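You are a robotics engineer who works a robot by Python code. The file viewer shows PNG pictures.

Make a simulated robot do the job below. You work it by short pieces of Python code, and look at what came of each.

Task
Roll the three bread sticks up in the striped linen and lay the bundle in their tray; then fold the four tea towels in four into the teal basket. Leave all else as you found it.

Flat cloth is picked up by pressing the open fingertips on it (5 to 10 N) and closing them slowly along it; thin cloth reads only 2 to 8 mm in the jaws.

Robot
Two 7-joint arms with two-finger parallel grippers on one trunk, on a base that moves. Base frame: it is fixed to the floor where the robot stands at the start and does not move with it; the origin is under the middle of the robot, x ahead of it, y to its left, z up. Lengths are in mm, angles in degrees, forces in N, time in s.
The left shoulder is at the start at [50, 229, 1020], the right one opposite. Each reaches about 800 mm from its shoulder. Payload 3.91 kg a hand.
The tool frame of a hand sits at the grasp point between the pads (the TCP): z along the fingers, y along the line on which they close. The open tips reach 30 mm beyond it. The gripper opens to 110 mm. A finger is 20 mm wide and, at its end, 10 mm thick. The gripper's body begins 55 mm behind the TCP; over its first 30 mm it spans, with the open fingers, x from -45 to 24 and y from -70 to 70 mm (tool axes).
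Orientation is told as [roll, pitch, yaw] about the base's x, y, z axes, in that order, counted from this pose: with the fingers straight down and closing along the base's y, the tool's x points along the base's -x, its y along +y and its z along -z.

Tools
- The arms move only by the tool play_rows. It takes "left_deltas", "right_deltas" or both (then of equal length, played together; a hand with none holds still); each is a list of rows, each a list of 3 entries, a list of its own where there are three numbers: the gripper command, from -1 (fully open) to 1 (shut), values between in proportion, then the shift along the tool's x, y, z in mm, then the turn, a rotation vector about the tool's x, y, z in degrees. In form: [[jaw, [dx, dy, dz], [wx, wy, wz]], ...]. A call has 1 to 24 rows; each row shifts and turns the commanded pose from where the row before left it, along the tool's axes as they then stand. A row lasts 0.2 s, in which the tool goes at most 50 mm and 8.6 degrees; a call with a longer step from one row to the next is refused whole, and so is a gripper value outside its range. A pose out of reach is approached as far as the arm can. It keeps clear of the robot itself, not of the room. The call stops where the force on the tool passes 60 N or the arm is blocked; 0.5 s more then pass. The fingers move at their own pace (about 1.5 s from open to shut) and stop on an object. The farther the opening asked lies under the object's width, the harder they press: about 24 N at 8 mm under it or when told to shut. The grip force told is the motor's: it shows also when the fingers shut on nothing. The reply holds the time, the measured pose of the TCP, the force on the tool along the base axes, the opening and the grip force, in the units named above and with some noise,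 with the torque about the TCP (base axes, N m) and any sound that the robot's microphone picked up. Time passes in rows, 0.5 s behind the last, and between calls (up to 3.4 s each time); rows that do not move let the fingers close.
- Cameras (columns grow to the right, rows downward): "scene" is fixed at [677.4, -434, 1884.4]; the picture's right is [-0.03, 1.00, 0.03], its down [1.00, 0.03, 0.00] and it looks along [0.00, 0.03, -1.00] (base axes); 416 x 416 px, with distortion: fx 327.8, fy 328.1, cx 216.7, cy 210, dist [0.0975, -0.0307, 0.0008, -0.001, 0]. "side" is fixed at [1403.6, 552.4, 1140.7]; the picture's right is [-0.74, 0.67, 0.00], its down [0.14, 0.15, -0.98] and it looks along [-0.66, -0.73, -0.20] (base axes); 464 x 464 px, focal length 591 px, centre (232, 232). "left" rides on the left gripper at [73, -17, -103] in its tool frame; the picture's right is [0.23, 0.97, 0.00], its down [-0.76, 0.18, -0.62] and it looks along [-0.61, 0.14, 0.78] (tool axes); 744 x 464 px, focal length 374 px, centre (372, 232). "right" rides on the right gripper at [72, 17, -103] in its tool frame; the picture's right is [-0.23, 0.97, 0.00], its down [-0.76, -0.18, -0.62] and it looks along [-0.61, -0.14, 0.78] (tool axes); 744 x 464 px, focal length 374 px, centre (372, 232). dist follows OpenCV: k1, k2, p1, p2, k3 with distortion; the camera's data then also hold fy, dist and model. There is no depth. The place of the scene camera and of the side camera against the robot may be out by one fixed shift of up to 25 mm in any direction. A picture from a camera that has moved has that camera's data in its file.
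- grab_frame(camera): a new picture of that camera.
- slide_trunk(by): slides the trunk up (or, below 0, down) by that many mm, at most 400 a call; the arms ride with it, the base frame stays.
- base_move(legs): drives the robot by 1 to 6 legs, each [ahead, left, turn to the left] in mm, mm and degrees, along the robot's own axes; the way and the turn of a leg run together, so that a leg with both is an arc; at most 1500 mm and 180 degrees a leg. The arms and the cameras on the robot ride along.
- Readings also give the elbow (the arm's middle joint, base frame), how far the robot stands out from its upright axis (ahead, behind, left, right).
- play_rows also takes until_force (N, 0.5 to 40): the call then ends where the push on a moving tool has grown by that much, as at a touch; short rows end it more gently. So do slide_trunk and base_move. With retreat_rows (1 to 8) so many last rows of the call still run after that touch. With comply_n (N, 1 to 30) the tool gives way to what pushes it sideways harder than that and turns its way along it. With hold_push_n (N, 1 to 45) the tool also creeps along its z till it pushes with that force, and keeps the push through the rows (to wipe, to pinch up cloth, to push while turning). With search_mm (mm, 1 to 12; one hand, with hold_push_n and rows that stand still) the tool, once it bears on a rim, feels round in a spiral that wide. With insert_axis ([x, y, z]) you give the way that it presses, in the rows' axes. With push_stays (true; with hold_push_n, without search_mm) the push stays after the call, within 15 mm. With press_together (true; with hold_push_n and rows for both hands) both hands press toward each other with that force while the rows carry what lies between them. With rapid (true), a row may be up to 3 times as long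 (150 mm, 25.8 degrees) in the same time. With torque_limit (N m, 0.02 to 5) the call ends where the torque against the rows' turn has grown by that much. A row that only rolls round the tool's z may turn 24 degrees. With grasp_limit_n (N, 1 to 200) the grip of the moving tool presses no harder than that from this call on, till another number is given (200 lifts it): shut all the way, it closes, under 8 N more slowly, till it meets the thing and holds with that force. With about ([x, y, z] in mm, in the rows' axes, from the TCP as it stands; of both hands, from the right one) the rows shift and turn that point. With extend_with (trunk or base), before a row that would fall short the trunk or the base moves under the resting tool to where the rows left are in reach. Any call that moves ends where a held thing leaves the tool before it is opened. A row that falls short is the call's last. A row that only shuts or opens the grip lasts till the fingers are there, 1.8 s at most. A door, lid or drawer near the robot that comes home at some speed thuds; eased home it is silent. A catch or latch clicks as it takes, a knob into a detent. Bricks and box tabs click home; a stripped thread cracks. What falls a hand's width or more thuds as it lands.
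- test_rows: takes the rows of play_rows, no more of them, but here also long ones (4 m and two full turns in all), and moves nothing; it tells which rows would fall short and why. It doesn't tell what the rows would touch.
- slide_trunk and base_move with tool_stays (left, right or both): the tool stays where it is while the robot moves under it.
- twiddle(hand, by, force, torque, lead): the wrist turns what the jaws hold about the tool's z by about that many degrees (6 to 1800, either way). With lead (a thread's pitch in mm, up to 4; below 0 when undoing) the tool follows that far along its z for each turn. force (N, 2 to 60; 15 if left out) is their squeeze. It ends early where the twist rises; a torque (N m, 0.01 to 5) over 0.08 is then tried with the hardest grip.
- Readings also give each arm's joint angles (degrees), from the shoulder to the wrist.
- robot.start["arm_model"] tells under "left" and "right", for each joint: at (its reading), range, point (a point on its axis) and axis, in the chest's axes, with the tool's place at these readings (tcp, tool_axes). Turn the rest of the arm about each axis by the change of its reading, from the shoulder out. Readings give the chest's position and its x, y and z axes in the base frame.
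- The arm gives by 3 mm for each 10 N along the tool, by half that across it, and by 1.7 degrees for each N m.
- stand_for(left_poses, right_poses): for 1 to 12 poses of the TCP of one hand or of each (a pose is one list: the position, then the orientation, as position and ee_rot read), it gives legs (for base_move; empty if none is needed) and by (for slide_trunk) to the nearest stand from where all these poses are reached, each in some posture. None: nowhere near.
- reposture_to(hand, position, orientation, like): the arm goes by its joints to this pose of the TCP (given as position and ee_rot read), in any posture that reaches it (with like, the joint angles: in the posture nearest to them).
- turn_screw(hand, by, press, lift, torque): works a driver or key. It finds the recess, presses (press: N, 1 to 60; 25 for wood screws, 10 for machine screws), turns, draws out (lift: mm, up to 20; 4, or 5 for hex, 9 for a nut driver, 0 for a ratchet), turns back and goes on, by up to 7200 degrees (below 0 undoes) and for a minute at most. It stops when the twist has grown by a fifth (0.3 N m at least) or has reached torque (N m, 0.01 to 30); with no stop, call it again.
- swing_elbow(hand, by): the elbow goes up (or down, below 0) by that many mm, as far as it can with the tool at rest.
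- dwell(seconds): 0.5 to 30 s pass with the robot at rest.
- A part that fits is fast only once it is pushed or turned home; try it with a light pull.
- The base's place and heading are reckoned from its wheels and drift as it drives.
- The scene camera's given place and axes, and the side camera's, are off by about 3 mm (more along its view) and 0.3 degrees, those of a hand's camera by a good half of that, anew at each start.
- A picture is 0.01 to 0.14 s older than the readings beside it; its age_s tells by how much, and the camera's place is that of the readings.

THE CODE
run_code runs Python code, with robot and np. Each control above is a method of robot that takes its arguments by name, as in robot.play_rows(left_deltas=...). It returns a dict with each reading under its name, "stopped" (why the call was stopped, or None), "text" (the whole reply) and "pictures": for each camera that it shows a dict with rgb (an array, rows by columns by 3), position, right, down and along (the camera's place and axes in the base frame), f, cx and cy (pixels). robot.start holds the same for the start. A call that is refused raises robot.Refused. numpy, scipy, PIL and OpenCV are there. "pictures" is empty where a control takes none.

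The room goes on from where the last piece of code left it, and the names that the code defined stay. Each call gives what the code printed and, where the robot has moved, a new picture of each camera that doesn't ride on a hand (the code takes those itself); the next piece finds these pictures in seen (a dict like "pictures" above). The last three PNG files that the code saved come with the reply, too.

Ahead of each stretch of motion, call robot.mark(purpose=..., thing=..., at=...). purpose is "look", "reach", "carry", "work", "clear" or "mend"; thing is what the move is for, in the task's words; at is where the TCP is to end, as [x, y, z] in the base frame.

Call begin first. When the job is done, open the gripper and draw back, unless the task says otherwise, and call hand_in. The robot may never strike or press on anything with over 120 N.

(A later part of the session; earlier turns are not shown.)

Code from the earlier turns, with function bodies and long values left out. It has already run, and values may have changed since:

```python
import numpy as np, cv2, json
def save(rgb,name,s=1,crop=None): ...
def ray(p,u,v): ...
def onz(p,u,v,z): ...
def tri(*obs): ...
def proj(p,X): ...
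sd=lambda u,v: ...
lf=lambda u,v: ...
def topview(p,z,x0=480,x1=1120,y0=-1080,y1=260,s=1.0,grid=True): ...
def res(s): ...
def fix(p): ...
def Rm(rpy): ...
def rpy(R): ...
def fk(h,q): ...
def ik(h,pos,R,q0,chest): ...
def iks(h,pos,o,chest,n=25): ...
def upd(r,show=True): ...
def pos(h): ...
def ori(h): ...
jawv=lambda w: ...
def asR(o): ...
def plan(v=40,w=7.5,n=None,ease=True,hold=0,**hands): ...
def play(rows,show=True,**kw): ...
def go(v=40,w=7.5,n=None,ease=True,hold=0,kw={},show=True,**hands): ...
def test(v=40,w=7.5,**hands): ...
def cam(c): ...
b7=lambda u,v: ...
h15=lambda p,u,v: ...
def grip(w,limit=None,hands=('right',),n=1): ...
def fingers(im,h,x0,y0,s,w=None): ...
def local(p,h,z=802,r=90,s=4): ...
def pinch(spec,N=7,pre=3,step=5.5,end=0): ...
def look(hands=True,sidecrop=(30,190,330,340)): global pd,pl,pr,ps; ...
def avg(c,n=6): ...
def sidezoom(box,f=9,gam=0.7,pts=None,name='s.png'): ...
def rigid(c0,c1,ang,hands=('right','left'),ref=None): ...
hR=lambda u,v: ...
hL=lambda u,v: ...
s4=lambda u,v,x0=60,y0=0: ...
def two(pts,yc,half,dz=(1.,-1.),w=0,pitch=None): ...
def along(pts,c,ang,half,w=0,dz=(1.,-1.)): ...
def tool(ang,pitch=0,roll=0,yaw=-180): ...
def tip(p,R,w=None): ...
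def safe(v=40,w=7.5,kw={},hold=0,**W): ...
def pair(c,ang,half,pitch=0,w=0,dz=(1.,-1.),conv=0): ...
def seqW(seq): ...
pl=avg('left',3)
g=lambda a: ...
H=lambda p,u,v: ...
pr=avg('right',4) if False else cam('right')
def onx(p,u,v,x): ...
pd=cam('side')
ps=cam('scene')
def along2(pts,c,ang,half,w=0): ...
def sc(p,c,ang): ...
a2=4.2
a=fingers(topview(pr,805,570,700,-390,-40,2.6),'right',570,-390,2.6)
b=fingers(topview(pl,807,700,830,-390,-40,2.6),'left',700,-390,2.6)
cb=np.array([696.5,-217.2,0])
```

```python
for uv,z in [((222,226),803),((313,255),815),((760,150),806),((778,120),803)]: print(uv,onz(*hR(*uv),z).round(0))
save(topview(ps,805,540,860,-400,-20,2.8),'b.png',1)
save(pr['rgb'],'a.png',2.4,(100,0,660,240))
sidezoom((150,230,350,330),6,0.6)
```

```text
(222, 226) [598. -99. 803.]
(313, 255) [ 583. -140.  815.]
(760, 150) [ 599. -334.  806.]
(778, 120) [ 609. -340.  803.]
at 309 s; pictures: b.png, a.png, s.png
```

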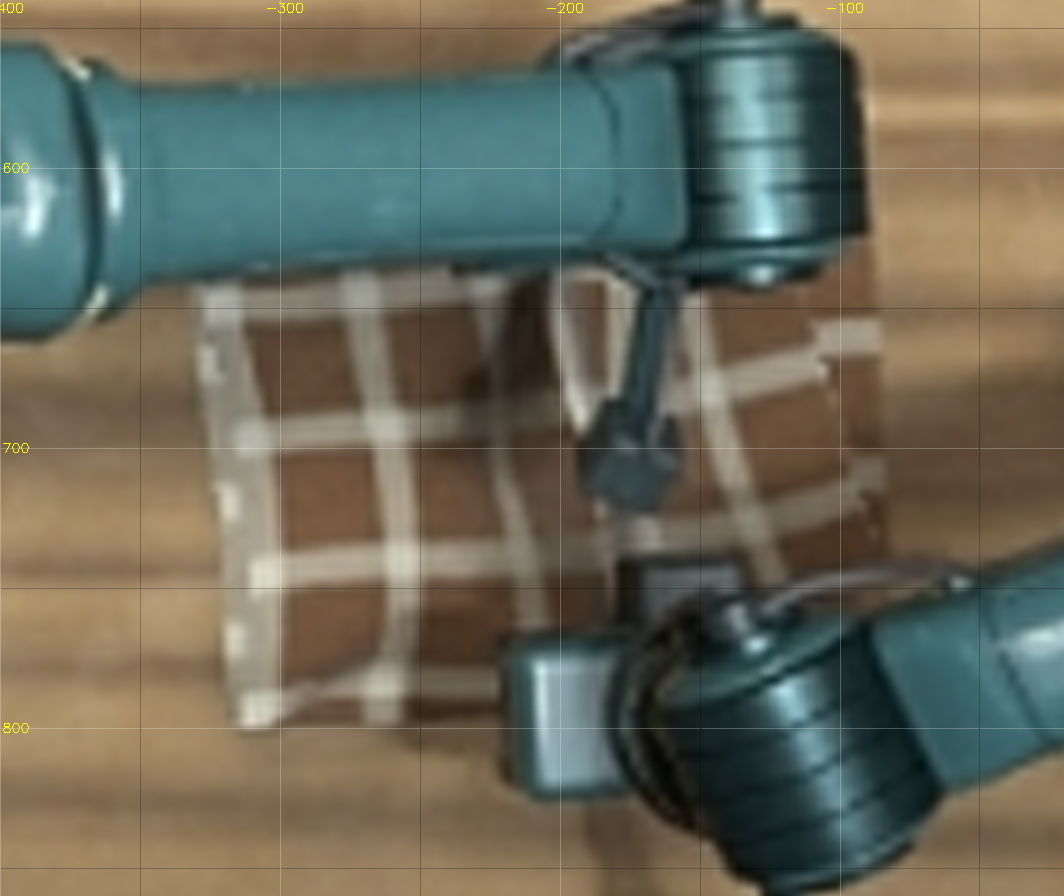

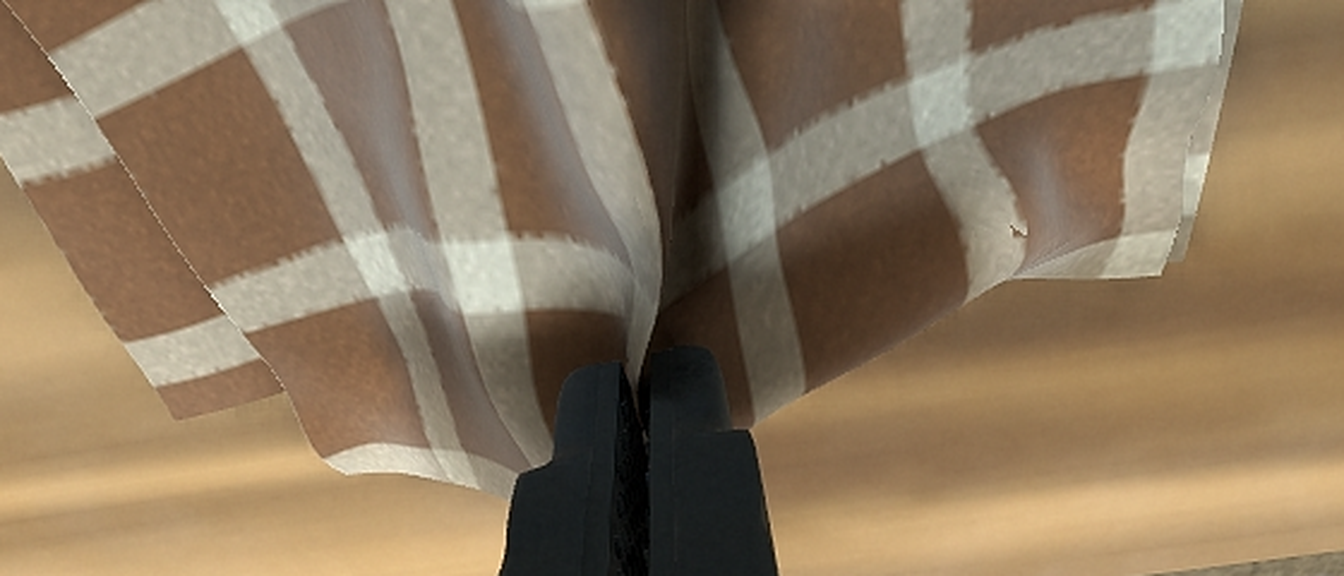

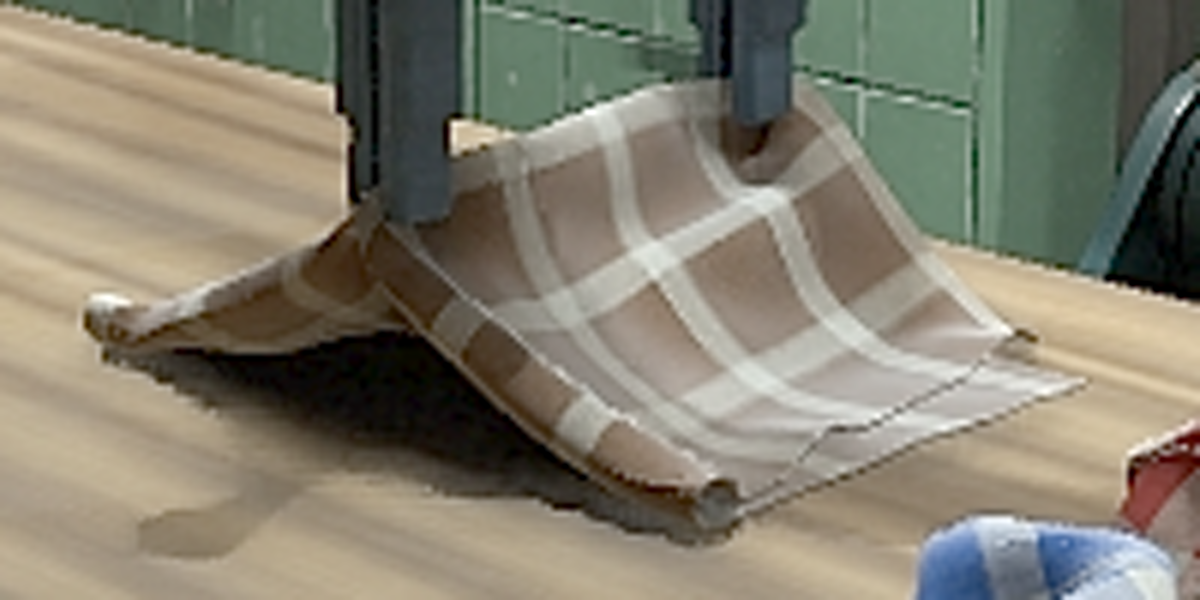

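```python
robot.mark(purpose='work',thing='brown tea towel (second fold: halves fall together)',at=[740,-265,1040])
seq=[pair(cb+[0,0,930],a2,80.5),pair([699,-216,975],a2+5,80.5),pair([730,-208,1005],45,80.5),pair([790,-202,1018],80,80.5,-10),pair([830,-200,1022],90,80.5,-18)]
r=safe(v=24,w=6.5,**seqW(seq))
look(sidecrop=(100,100,400,340))
```

```text
t 313.7 stopped None
  left [820.1, -119.1, 1049.3] [17.8, 0.0, -89.7] F [-0.6, -1.0, -0.1] w 2.4 g 6.6 q [129, 15, -122, 85, -66, 68, 150]
  right [820.8, -281.1, 1051.9] [18.1, -0.1, -90.2] F [0.2, 1.1, -0.3] w 3.2 g 23.8 q [111, 27, -95, 88, -87, 86, -29]
  | left joints allow a turn about the tool's z of: [320.0, -30.0]
  | right joints allow a turn about the tool's z of: [200.0, -140.0]
at 314 s; pictures: scene, side, h.png, s.png
```

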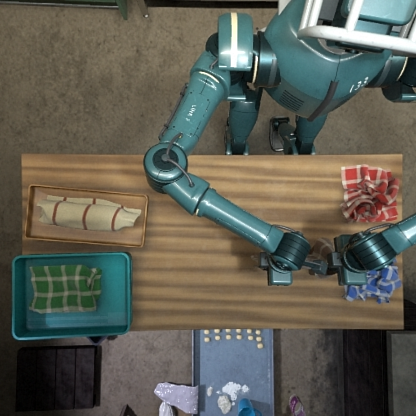

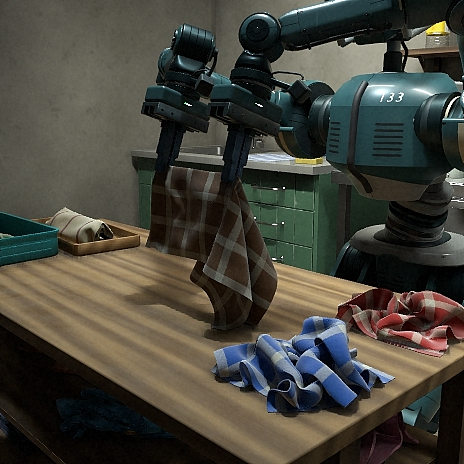

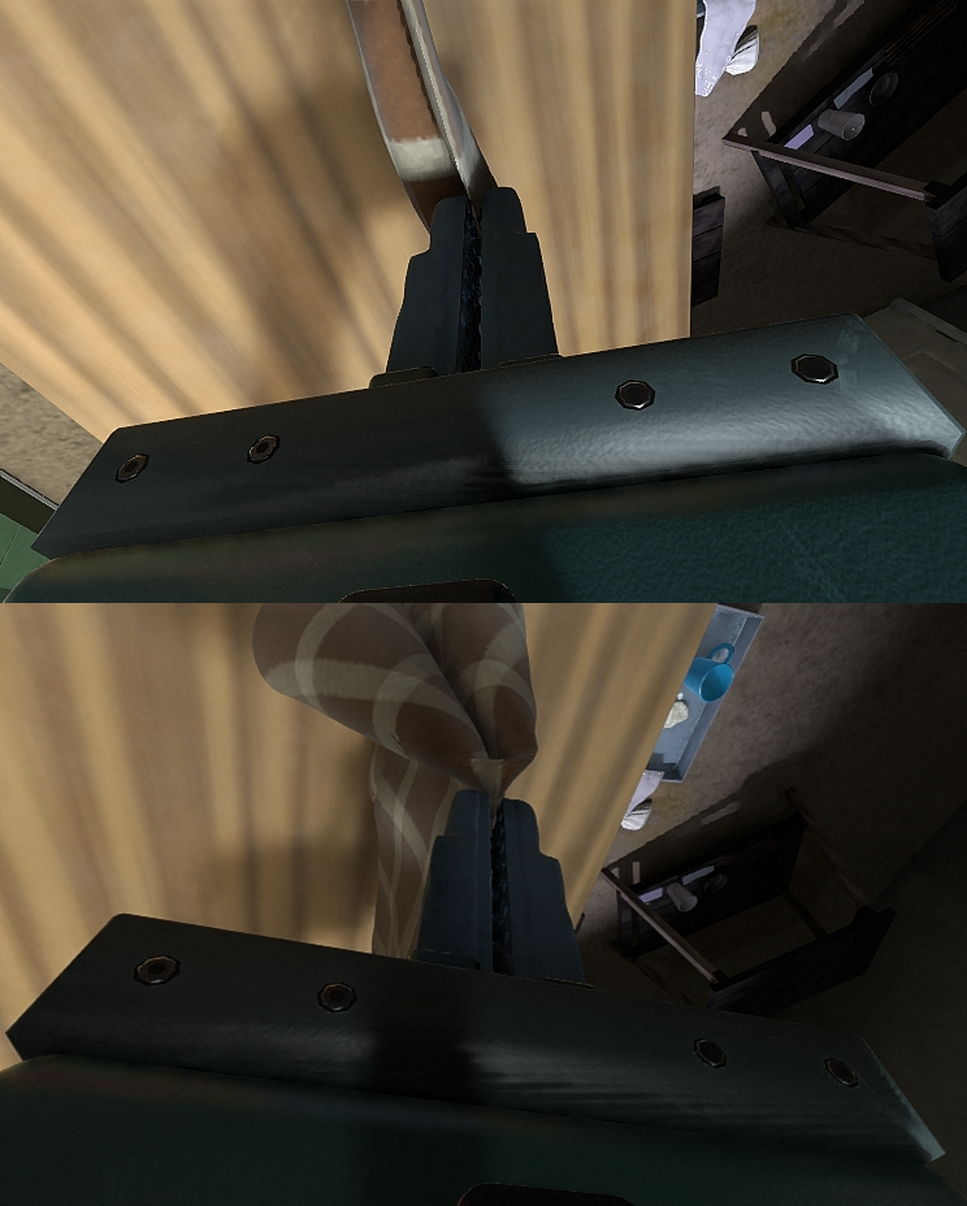

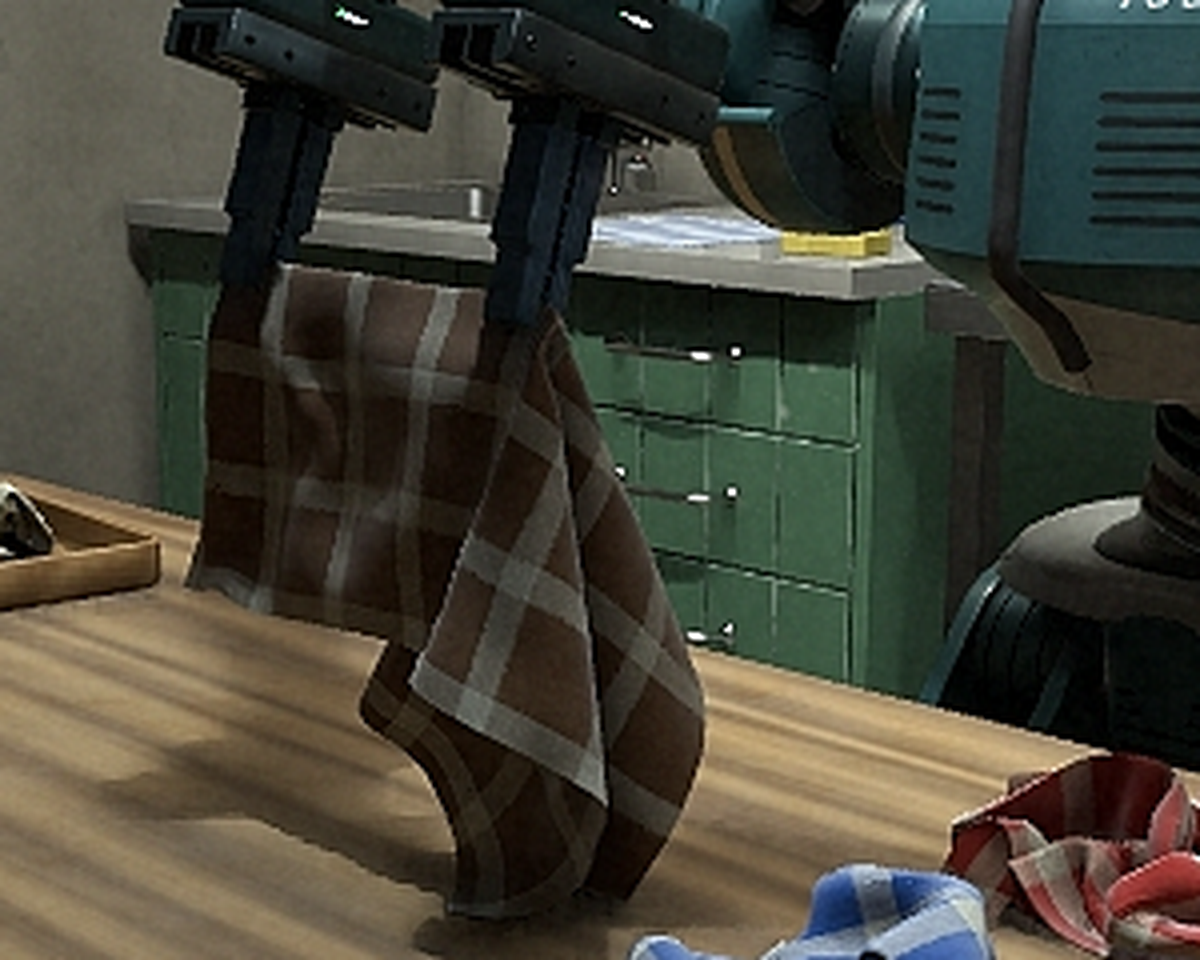

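```python
robot.mark(purpose='mend',thing='brown tea towel (lay it down again, a layer dropped)',at=[610,-280,845])
seq=[pair([775,-170,1022],52,80,-6),pair([712,-138,1005],12,80),pair([702,-136,962],0,80),pair([697,-172,905],0,80,5),pair([692,-235,848],0,80,12),pair([690,-278,814],0,80,15)]
r=safe(v=24,w=6.5,**seqW(seq))
look(sidecrop=(100,160,400,340))
```

```text
t 320.2 stopped None
  left [770.5, -285.4, 842.0] [-15.0, 0.2, 180.0] F [0.1, -0.5, 0.0] w 2.4 g 6.7 q [92, -23, -116, 42, -75, 87, 62]
  right [609.7, -285.4, 844.0] [-15.1, -0.1, 180.0] F [0.6, -0.5, 2.2] w 3.2 g 23.8 q [103, 43, -120, 130, -95, 53, 85]
  | left joints allow a turn about the tool's z of: [230.0, -110.0]
  | right joints allow a turn about the tool's z of: [90.0, -250.0]
at 320 s; pictures: scene, side, h.png, s.png
```

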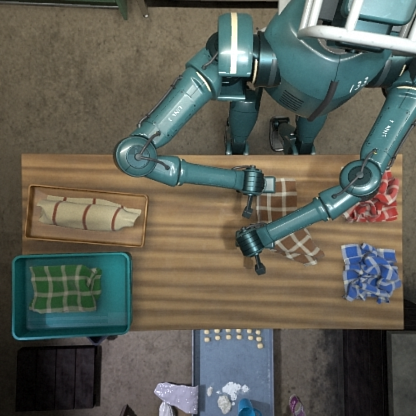

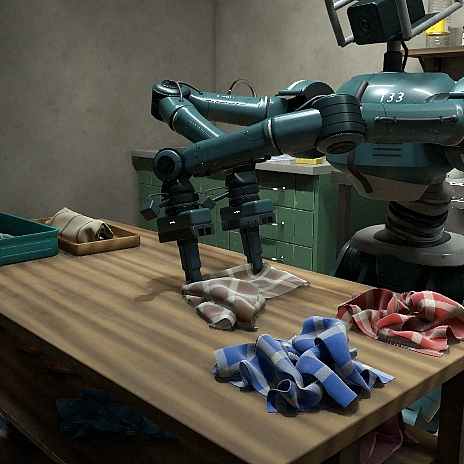

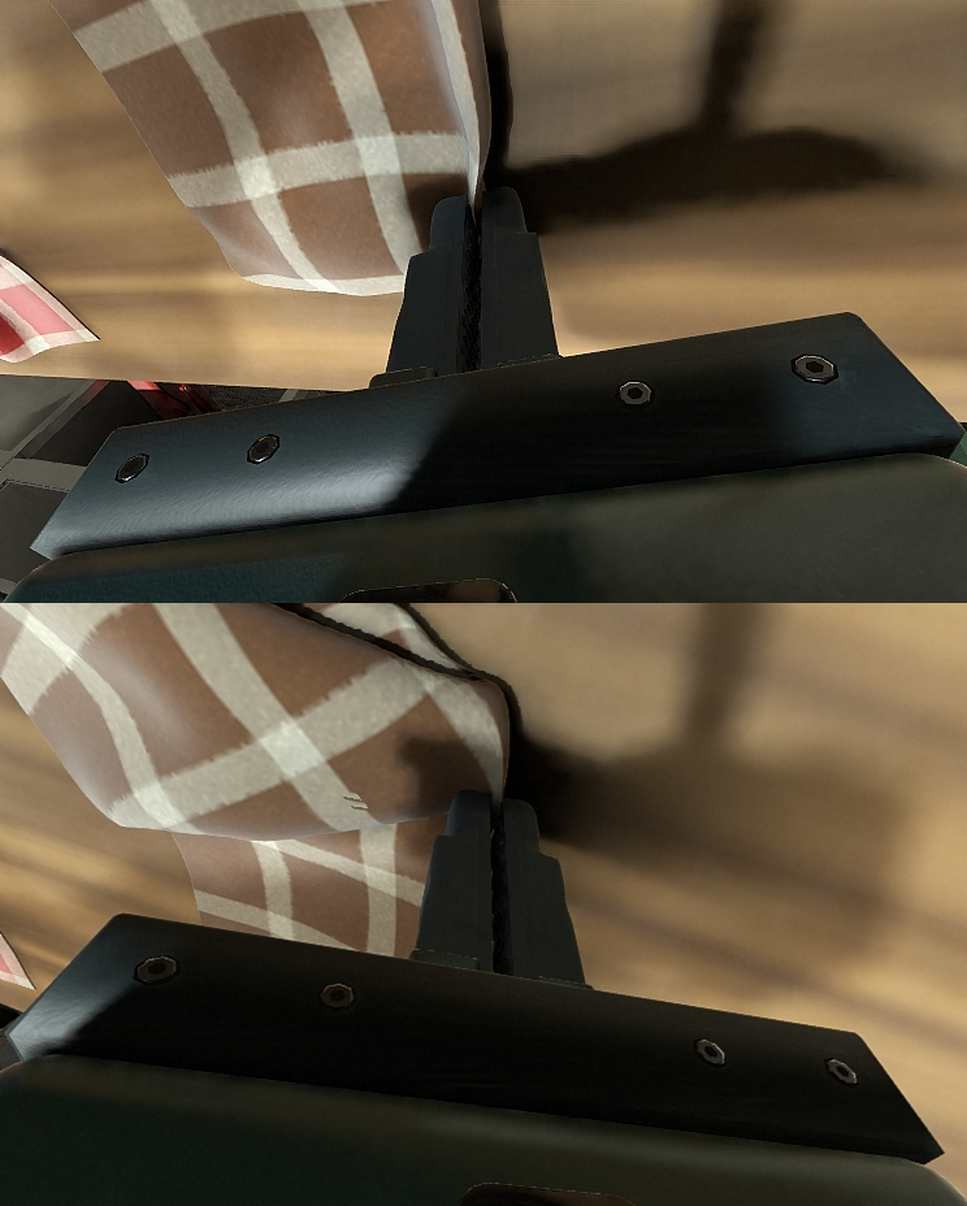

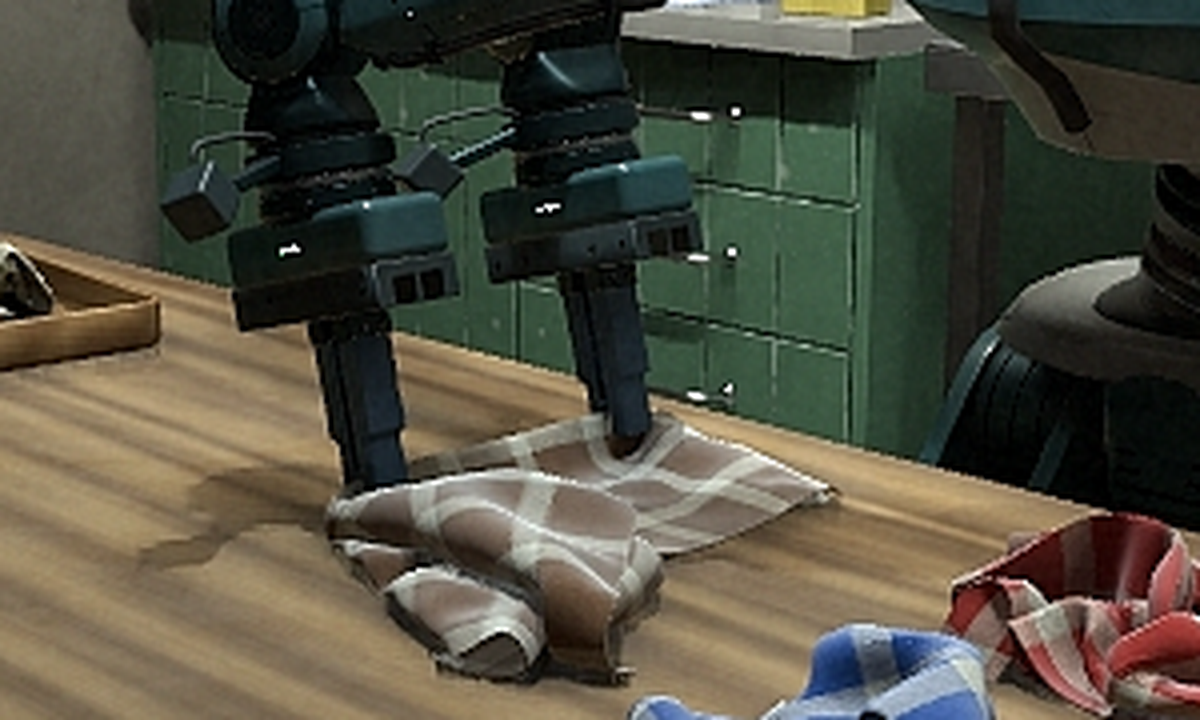

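```python
print(onz(*hR(237,275),810).round(0),onz(*hR(170,178),807).round(0),onz(pd,307.5,283,808).round(0))
robot.mark(purpose='mend',thing='brown tea towel (let go, go to its top corner)',at=[600,-160,880])
s1=pair([690,-280,816],0,80,15,w=16);s2=pair([690,-283,822],0,80,14,w=30);s3=pair([690,-280,856],0,80,6,w=32)
r=safe(v=[3,6,22,38,38],w=7.5,right=[s1['right'],s2['right'],s3['right'],([606,-235,896],Rm([0,0,-140]),30),([600,-168,880],Rm([0,0,-90]),30)],
  left=[s1['left'],s2['left'],s3['left'],([745,-110,925],Rm([0,0,140]),32),([660,55,930],Rm([0,0,92]),32)])
look(sidecrop=(100,200,400,340))
save(local(pr,'right',806,r=90,s=4.5),'a.png',1)
```

```text
[ 590. -159.  810.] [ 634. -155.  807.] [ 599. -140.  808.]
t 324.8 stopped None
  left [660.0, 55.9, 929.6] [-0.4, 0.1, 91.7] F [-0.2, -0.1, 0.1] w 30.0 g 0.2 q [110, 60, -109, 123, -83, 83, -27]
  right [599.7, -168.0, 879.9] [0.2, 0.0, -90.1] F [0.1, 0.0, -0.3] w 30.8 g 0.1 q [104, 11, -108, 115, -84, 70, 11]
  | left joints allow a turn about the tool's z of: [140.0, -200.0]
  | right joints allow a turn about the tool's z of: [210.0, -180.0]
at 325 s; pictures: scene, side, h.png, s.png, a.png
```

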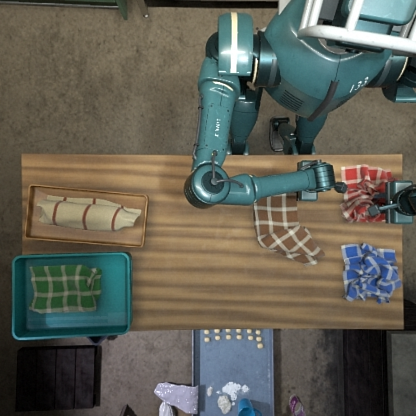

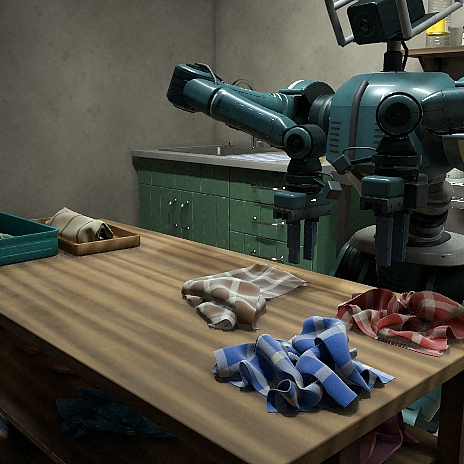

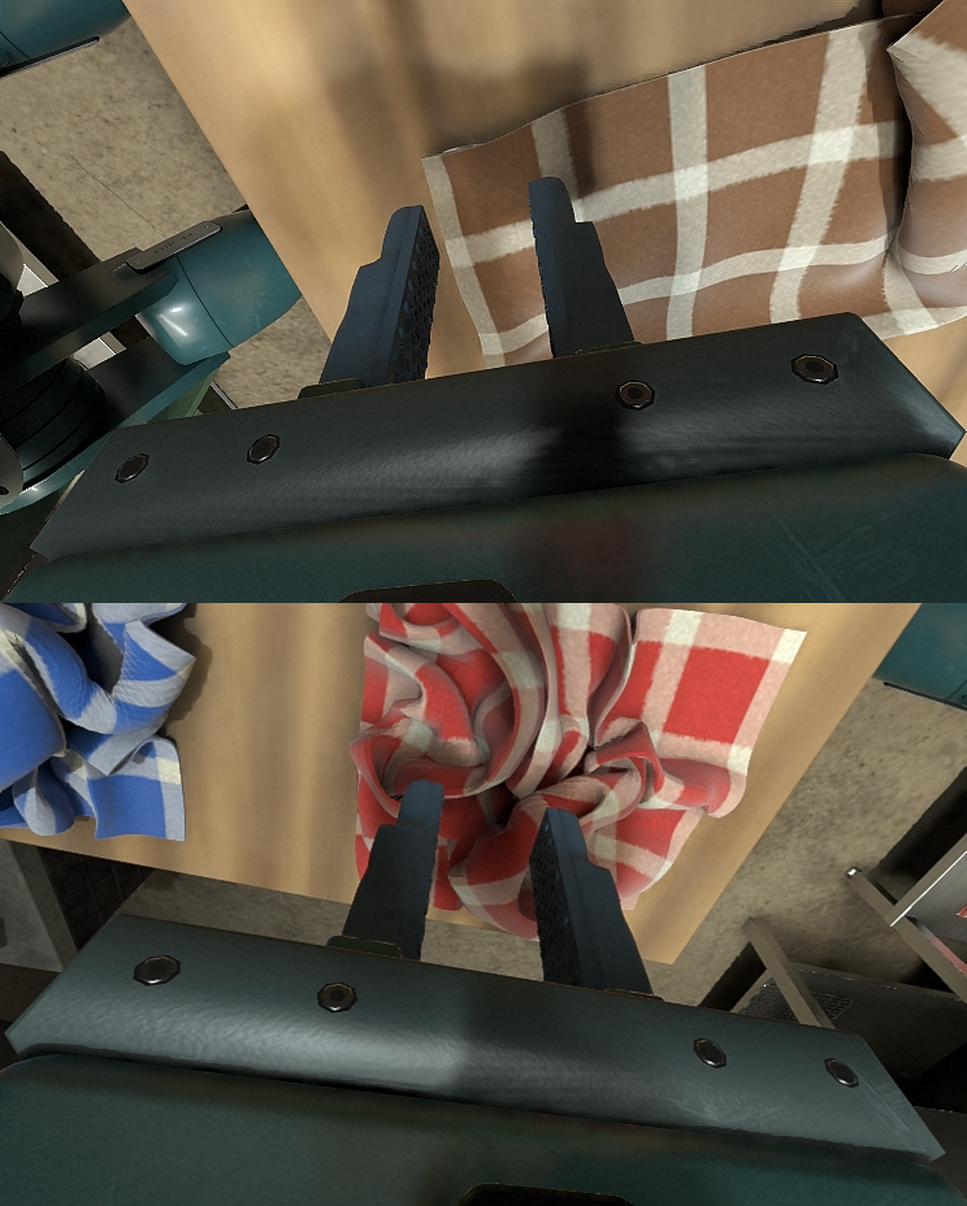

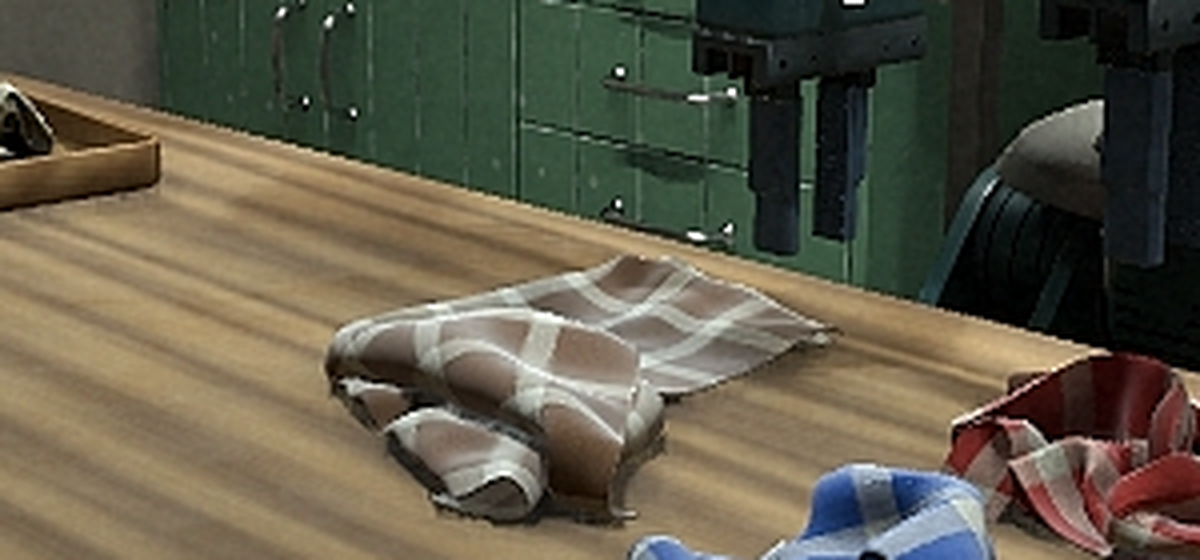

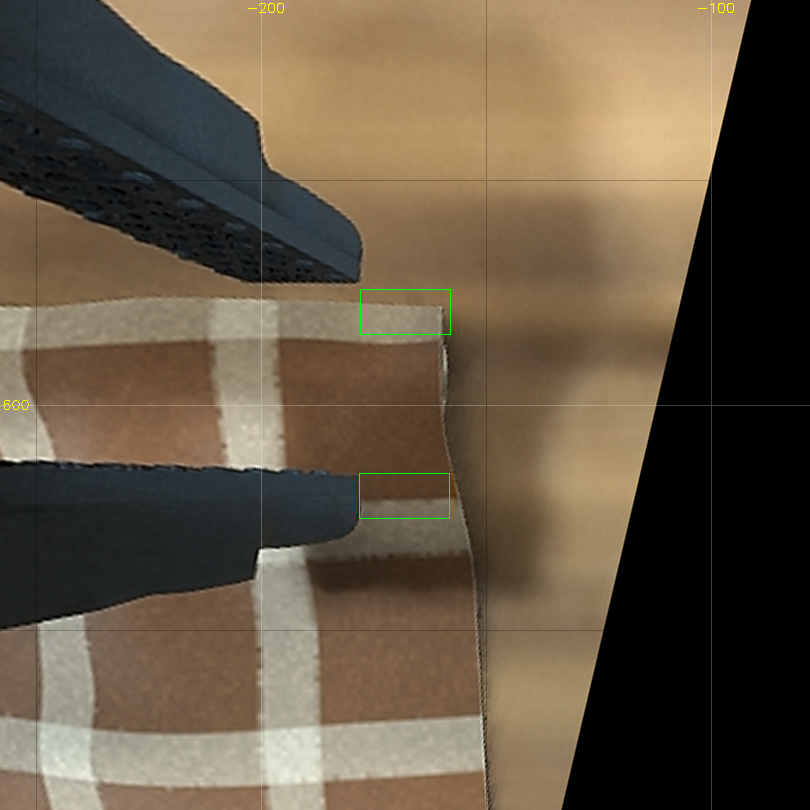

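```python
robot.mark(purpose='mend',thing='brown tea towel (pinch the top corner)',at=[597,-178,835])
r=go(v=14,right=[([599,-178,838],Rm([0,0,-90]),30)])
r=pinch(dict(right=[-5,0,0]),N=5,pre=4)
robot.mark(purpose='mend',thing='brown tea towel (open it out to the right)',at=[592,-215,885])
r=go(v=14,right=[([593,-188,866],None,0),([592,-218,892],None,0)])
look(sidecrop=(100,200,400,340))
```

```text
t 326.4 stopped None
  left [660.2, 55.5, 929.5] [-0.3, 0.0, 91.8] F [-0.1, -0.2, 0.0] w 30.0 g 0.0 q [110, 60, -109, 123, -83, 83, -27]
  right [599.2, -177.8, 838.1] [-0.3, 0.1, -90.1] F [0.1, 0.3, 0.1] w 30.8 g 0.0 q [99, 11, -113, 115, -90, 67, 12]
  | right joints allow a turn about the tool's z of: [160.0, -180.0]
t 328.9 stopped None
  left [660.2, 55.4, 929.5] [-0.3, 0.0, 91.8] F [-0.2, -0.2, 0.0] w 30.0 g 0.0 q [110, 60, -109, 123, -83, 83, -27]
  right [595.2, -177.4, 833.6] [-0.2, 0.1, -90.1] F [1.5, -0.5, 4.7] w 8.7 g 19.0 q [99, 11, -113, 115, -91, 67, 13]
  | right joints allow a turn about the tool's z of: [160.0, -180.0]
t 330.8 stopped None
  left [660.2, 55.4, 929.5] [-0.3, 0.1, 91.8] F [-0.1, -0.3, 0.0] w 30.0 g 0.1 q [110, 60, -109, 123, -83, 83, -27]
  right [591.1, -218.6, 890.4] [-0.4, 0.0, -90.0] F [0.1, 0.0, 0.0] w 2.5 g 4.2 q [106, 21, -109, 124, -84, 71, 10]
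  | right joints allow a turn about the tool's z of: [160.0, -180.0]
at 331 s; pictures: scene, side, h.png, s.png
```

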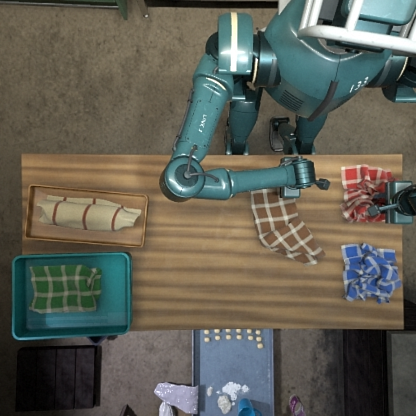

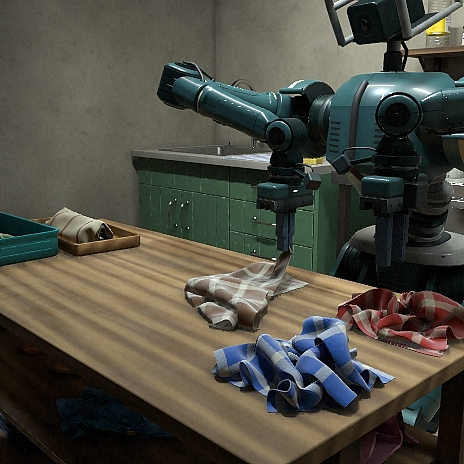

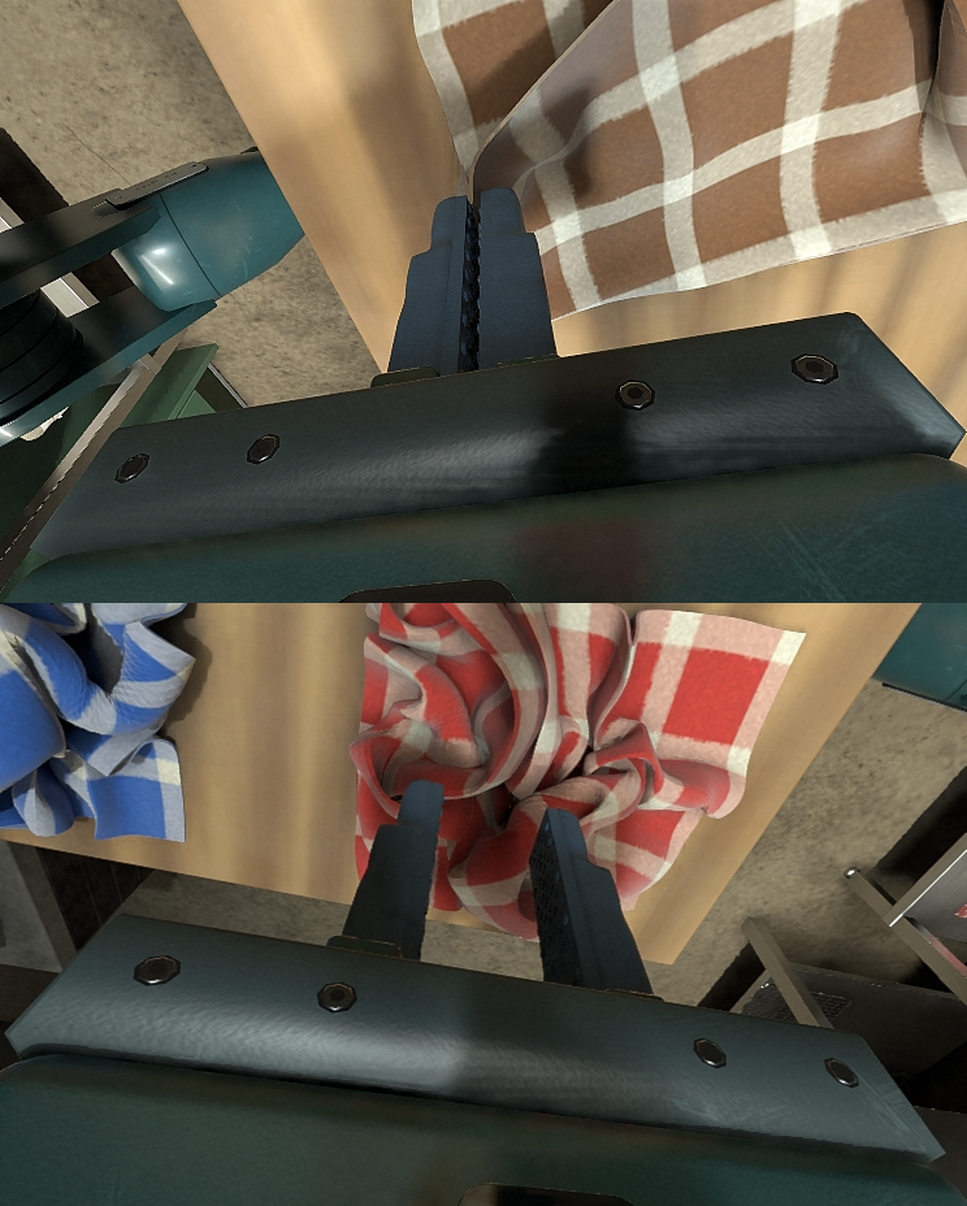

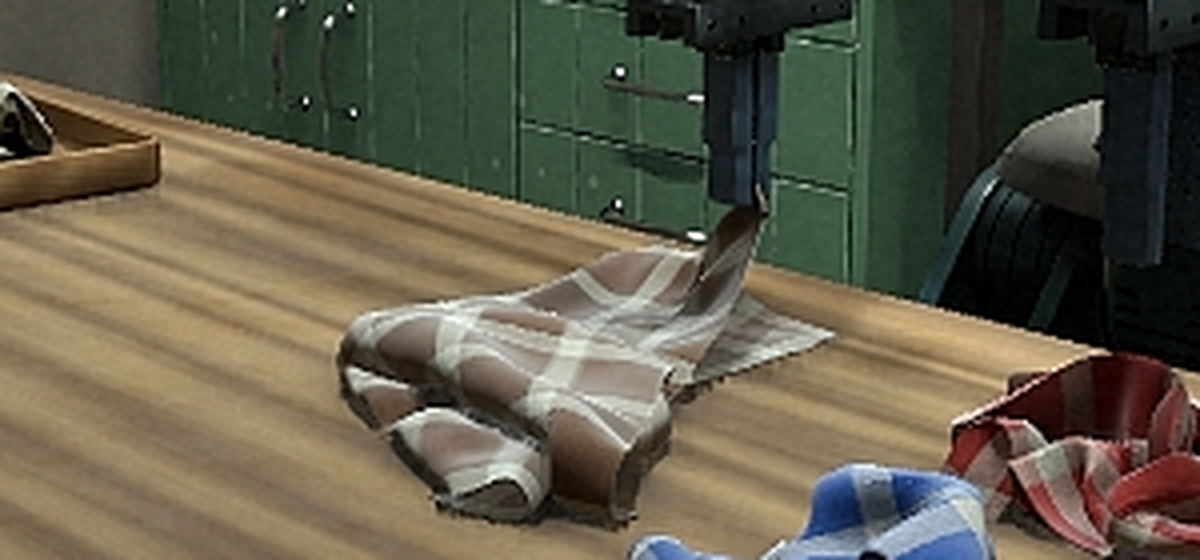

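```python
robot.mark(purpose='mend',thing='brown tea towel (open it out, left hand to the other corner)',at=[595,-405,895])
r=safe(v=30,right=[tip([593,-295,895],tool(0,0,8,yaw=-90),0),tip([595,-395,868],tool(0,0,15,yaw=-90),0)],
   left=[([635,-55,920],Rm([0,0,91]),32),([606,-174,876],Rm([0,0,90]),32)])
look(sidecrop=(100,200,400,340))
save(local(pl,'left',803,r=90,s=4.5),'a.png',1)
```

```text
t 333.7 stopped None
  left [606.2, -174.4, 876.0] [0.3, -0.1, 90.0] F [0.1, -0.3, 0.0] w 30.0 g 0.0 q [101, 16, -107, 117, -86, 73, 9]
  right [595.4, -402.6, 896.7] [0.3, 14.7, -89.9] F [0.3, 0.0, 0.3] w 2.5 g 3.7 q [106, 74, -113, 136, -84, 69, -30]
  | left joints allow a turn about the tool's z of: [180.0, -160.0]
  | right joints allow a turn about the tool's z of: [200.0, -140.0]
at 334 s; pictures: scene, side, h.png, s.png, a.png
```

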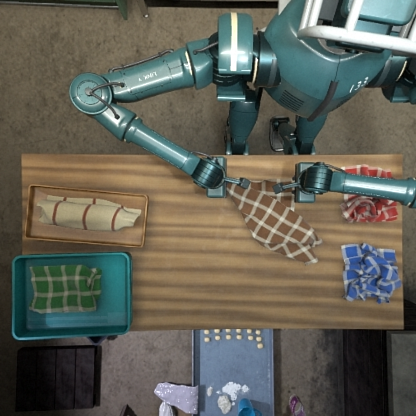

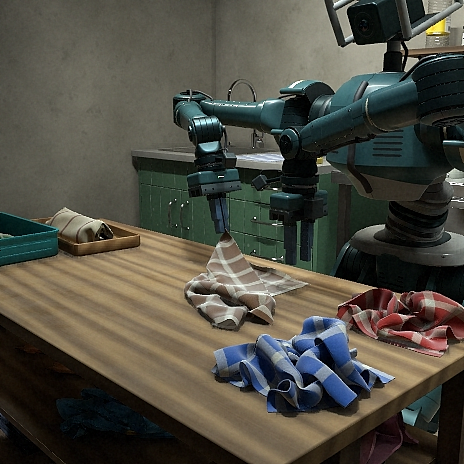

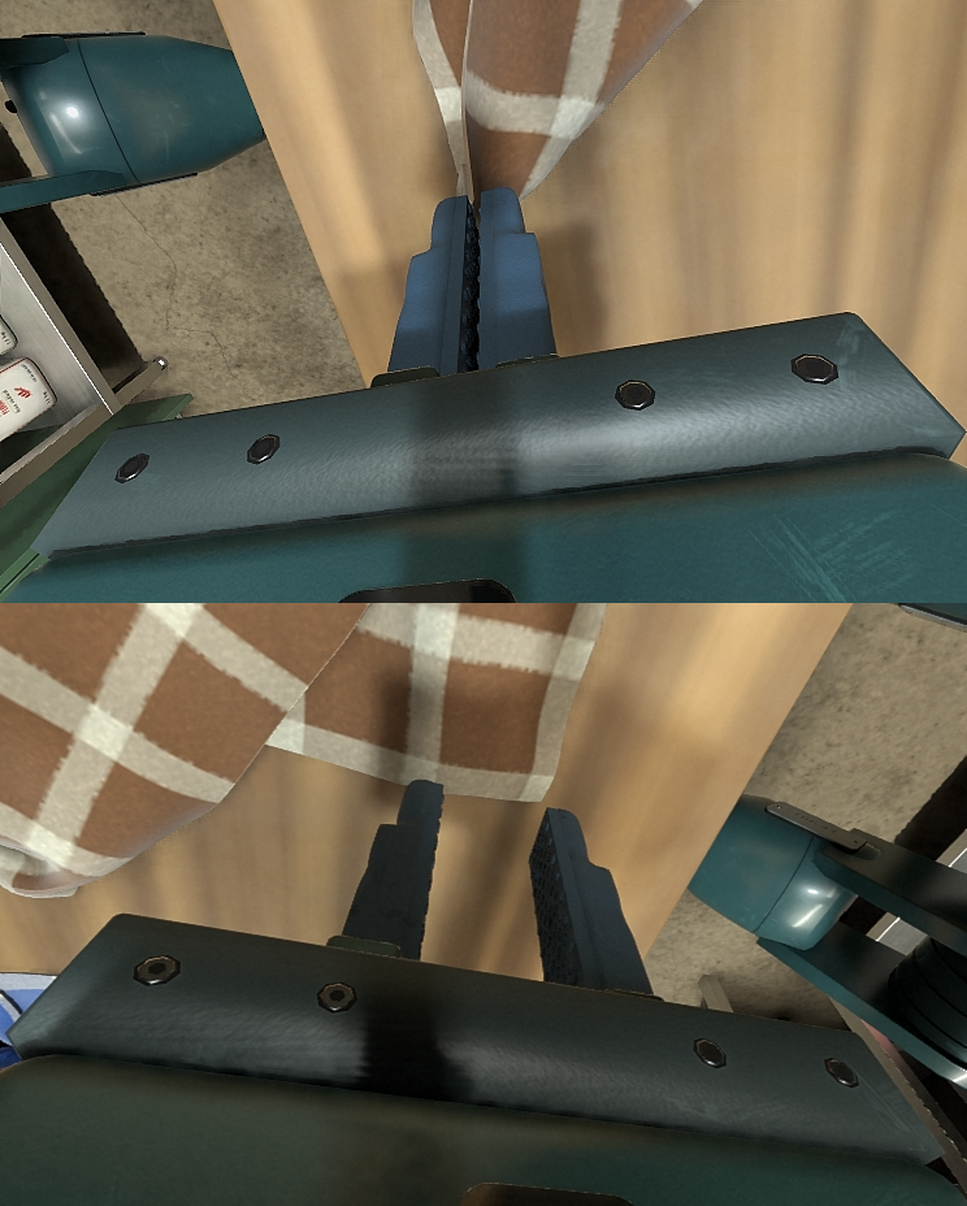

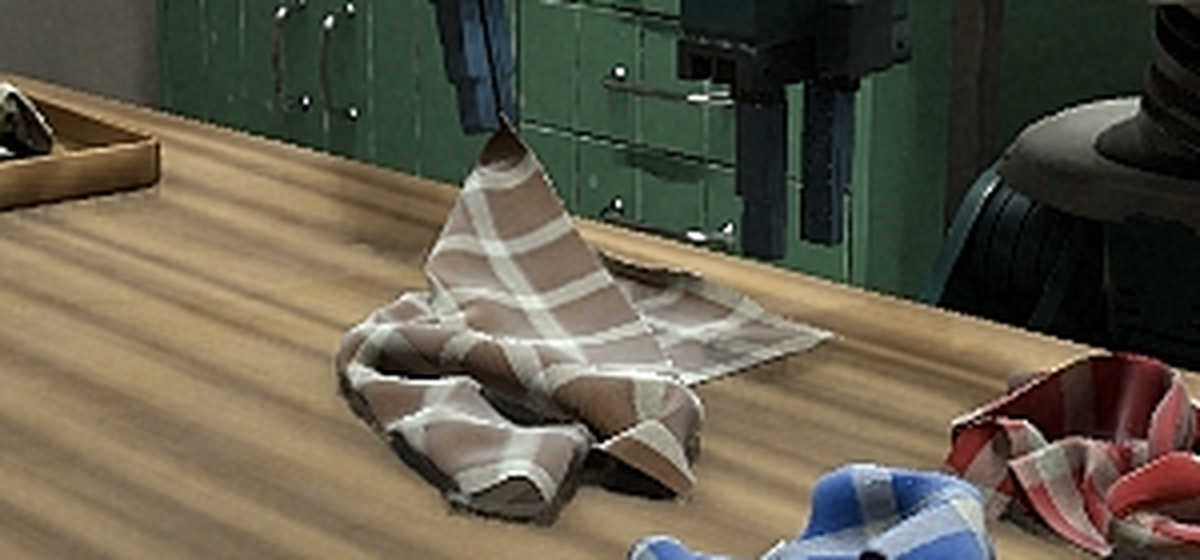

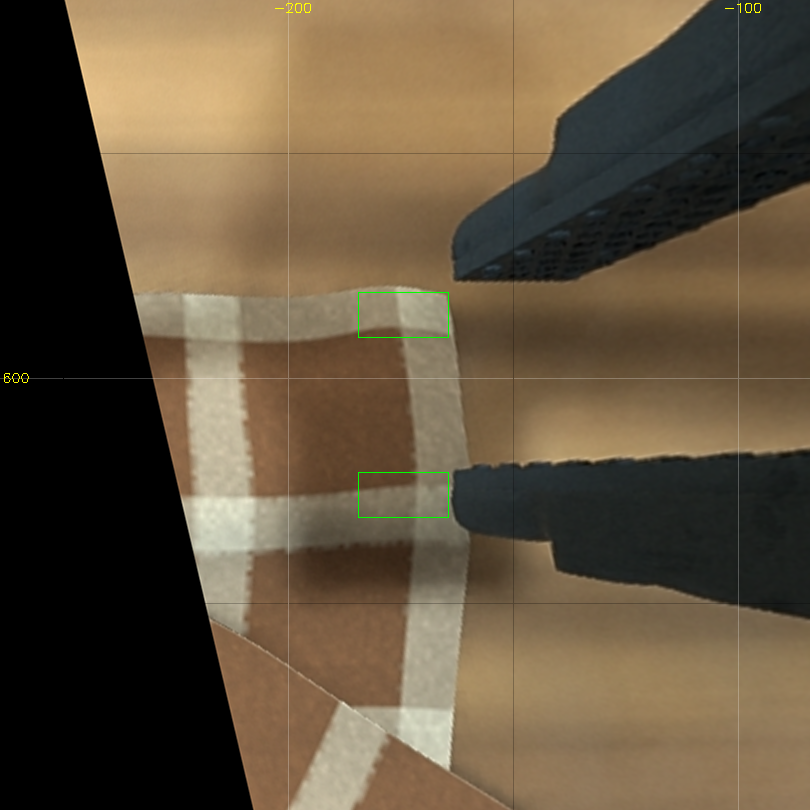

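```python
robot.mark(purpose='reach',thing='brown tea towel (pinch the second corner)',at=[598,-183,831])
r=go(v=14,left=[([601.5,-183,833.5],Rm([0,0,90]),32)])
r=pinch(dict(left=[-4,0,0]),N=7,pre=4)
if r['stopped'] is None:
    robot.mark(purpose='work',thing='brown tea towel (lift and spread by two corners)',at=[580,-340,1238])
    yc=-222
    A=two([(600,905)],-285,108);B=two([(600,1030)],-255,113);C=two([(590,1150),(580,1212)],yc,117)
    W={h:A[h]+B[h]+C[h] for h in A}
    W['right'][0]=tip([600,-393,915],tool(0,0,10,yaw=-90),0)
    r=safe(v=24,**W)
look(sidecrop=None)
save(pd['rgb'],'s.png',2.5,(100,20,440,380))
```

```text
t 335.4 stopped None
  left [602.2, -183.0, 832.6] [-0.1, -0.2, 90.0] F [-0.2, -0.2, 0.1] w 30.0 g 0.0 q [96, 13, -111, 115, -93, 70, 12]
  right [595.3, -402.8, 896.5] [0.3, 15.2, -89.9] F [0.1, 0.0, 0.3] w 2.5 g 4.4 q [106, 74, -113, 136, -84, 69, -31]
  | left joints allow a turn about the tool's z of: [180.0, -160.0]
t 337.9 stopped None
  left [599.0, -182.7, 830.7] [-0.3, 0.3, 90.4] F [0.9, -0.6, 7.2] w 0.6 g 2.2 q [96, 13, -111, 116, -94, 70, 13]
  right [595.0, -402.7, 896.6] [0.3, 15.2, -89.9] F [0.2, 0.0, 0.3] w 2.5 g 4.4 q [106, 74, -113, 136, -84, 69, -31]
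  | left joints allow a turn about the tool's z of: [180.0, -160.0]
t 342.4 stopped None
  left [581.0, -107.7, 1238.9] [0.2, -0.3, 89.7] F [-0.2, -0.1, -0.2] w 0.0 g 0.1 q [141, 26, -88, 96, -40, 107, -12]
  right [580.2, -339.0, 1242.7] [-0.1, 0.0, -90.0] F [0.0, 0.0, -0.4] w 2.5 g 4.0 q [144, 39, -91, 101, -40, 112, -19]
  | left joints allow a turn about the tool's z of: [170.0, -200.0]
  | right joints allow a turn about the tool's z of: [210.0, -150.0]
at 343 s; pictures: scene, side, h.png, s.png
```

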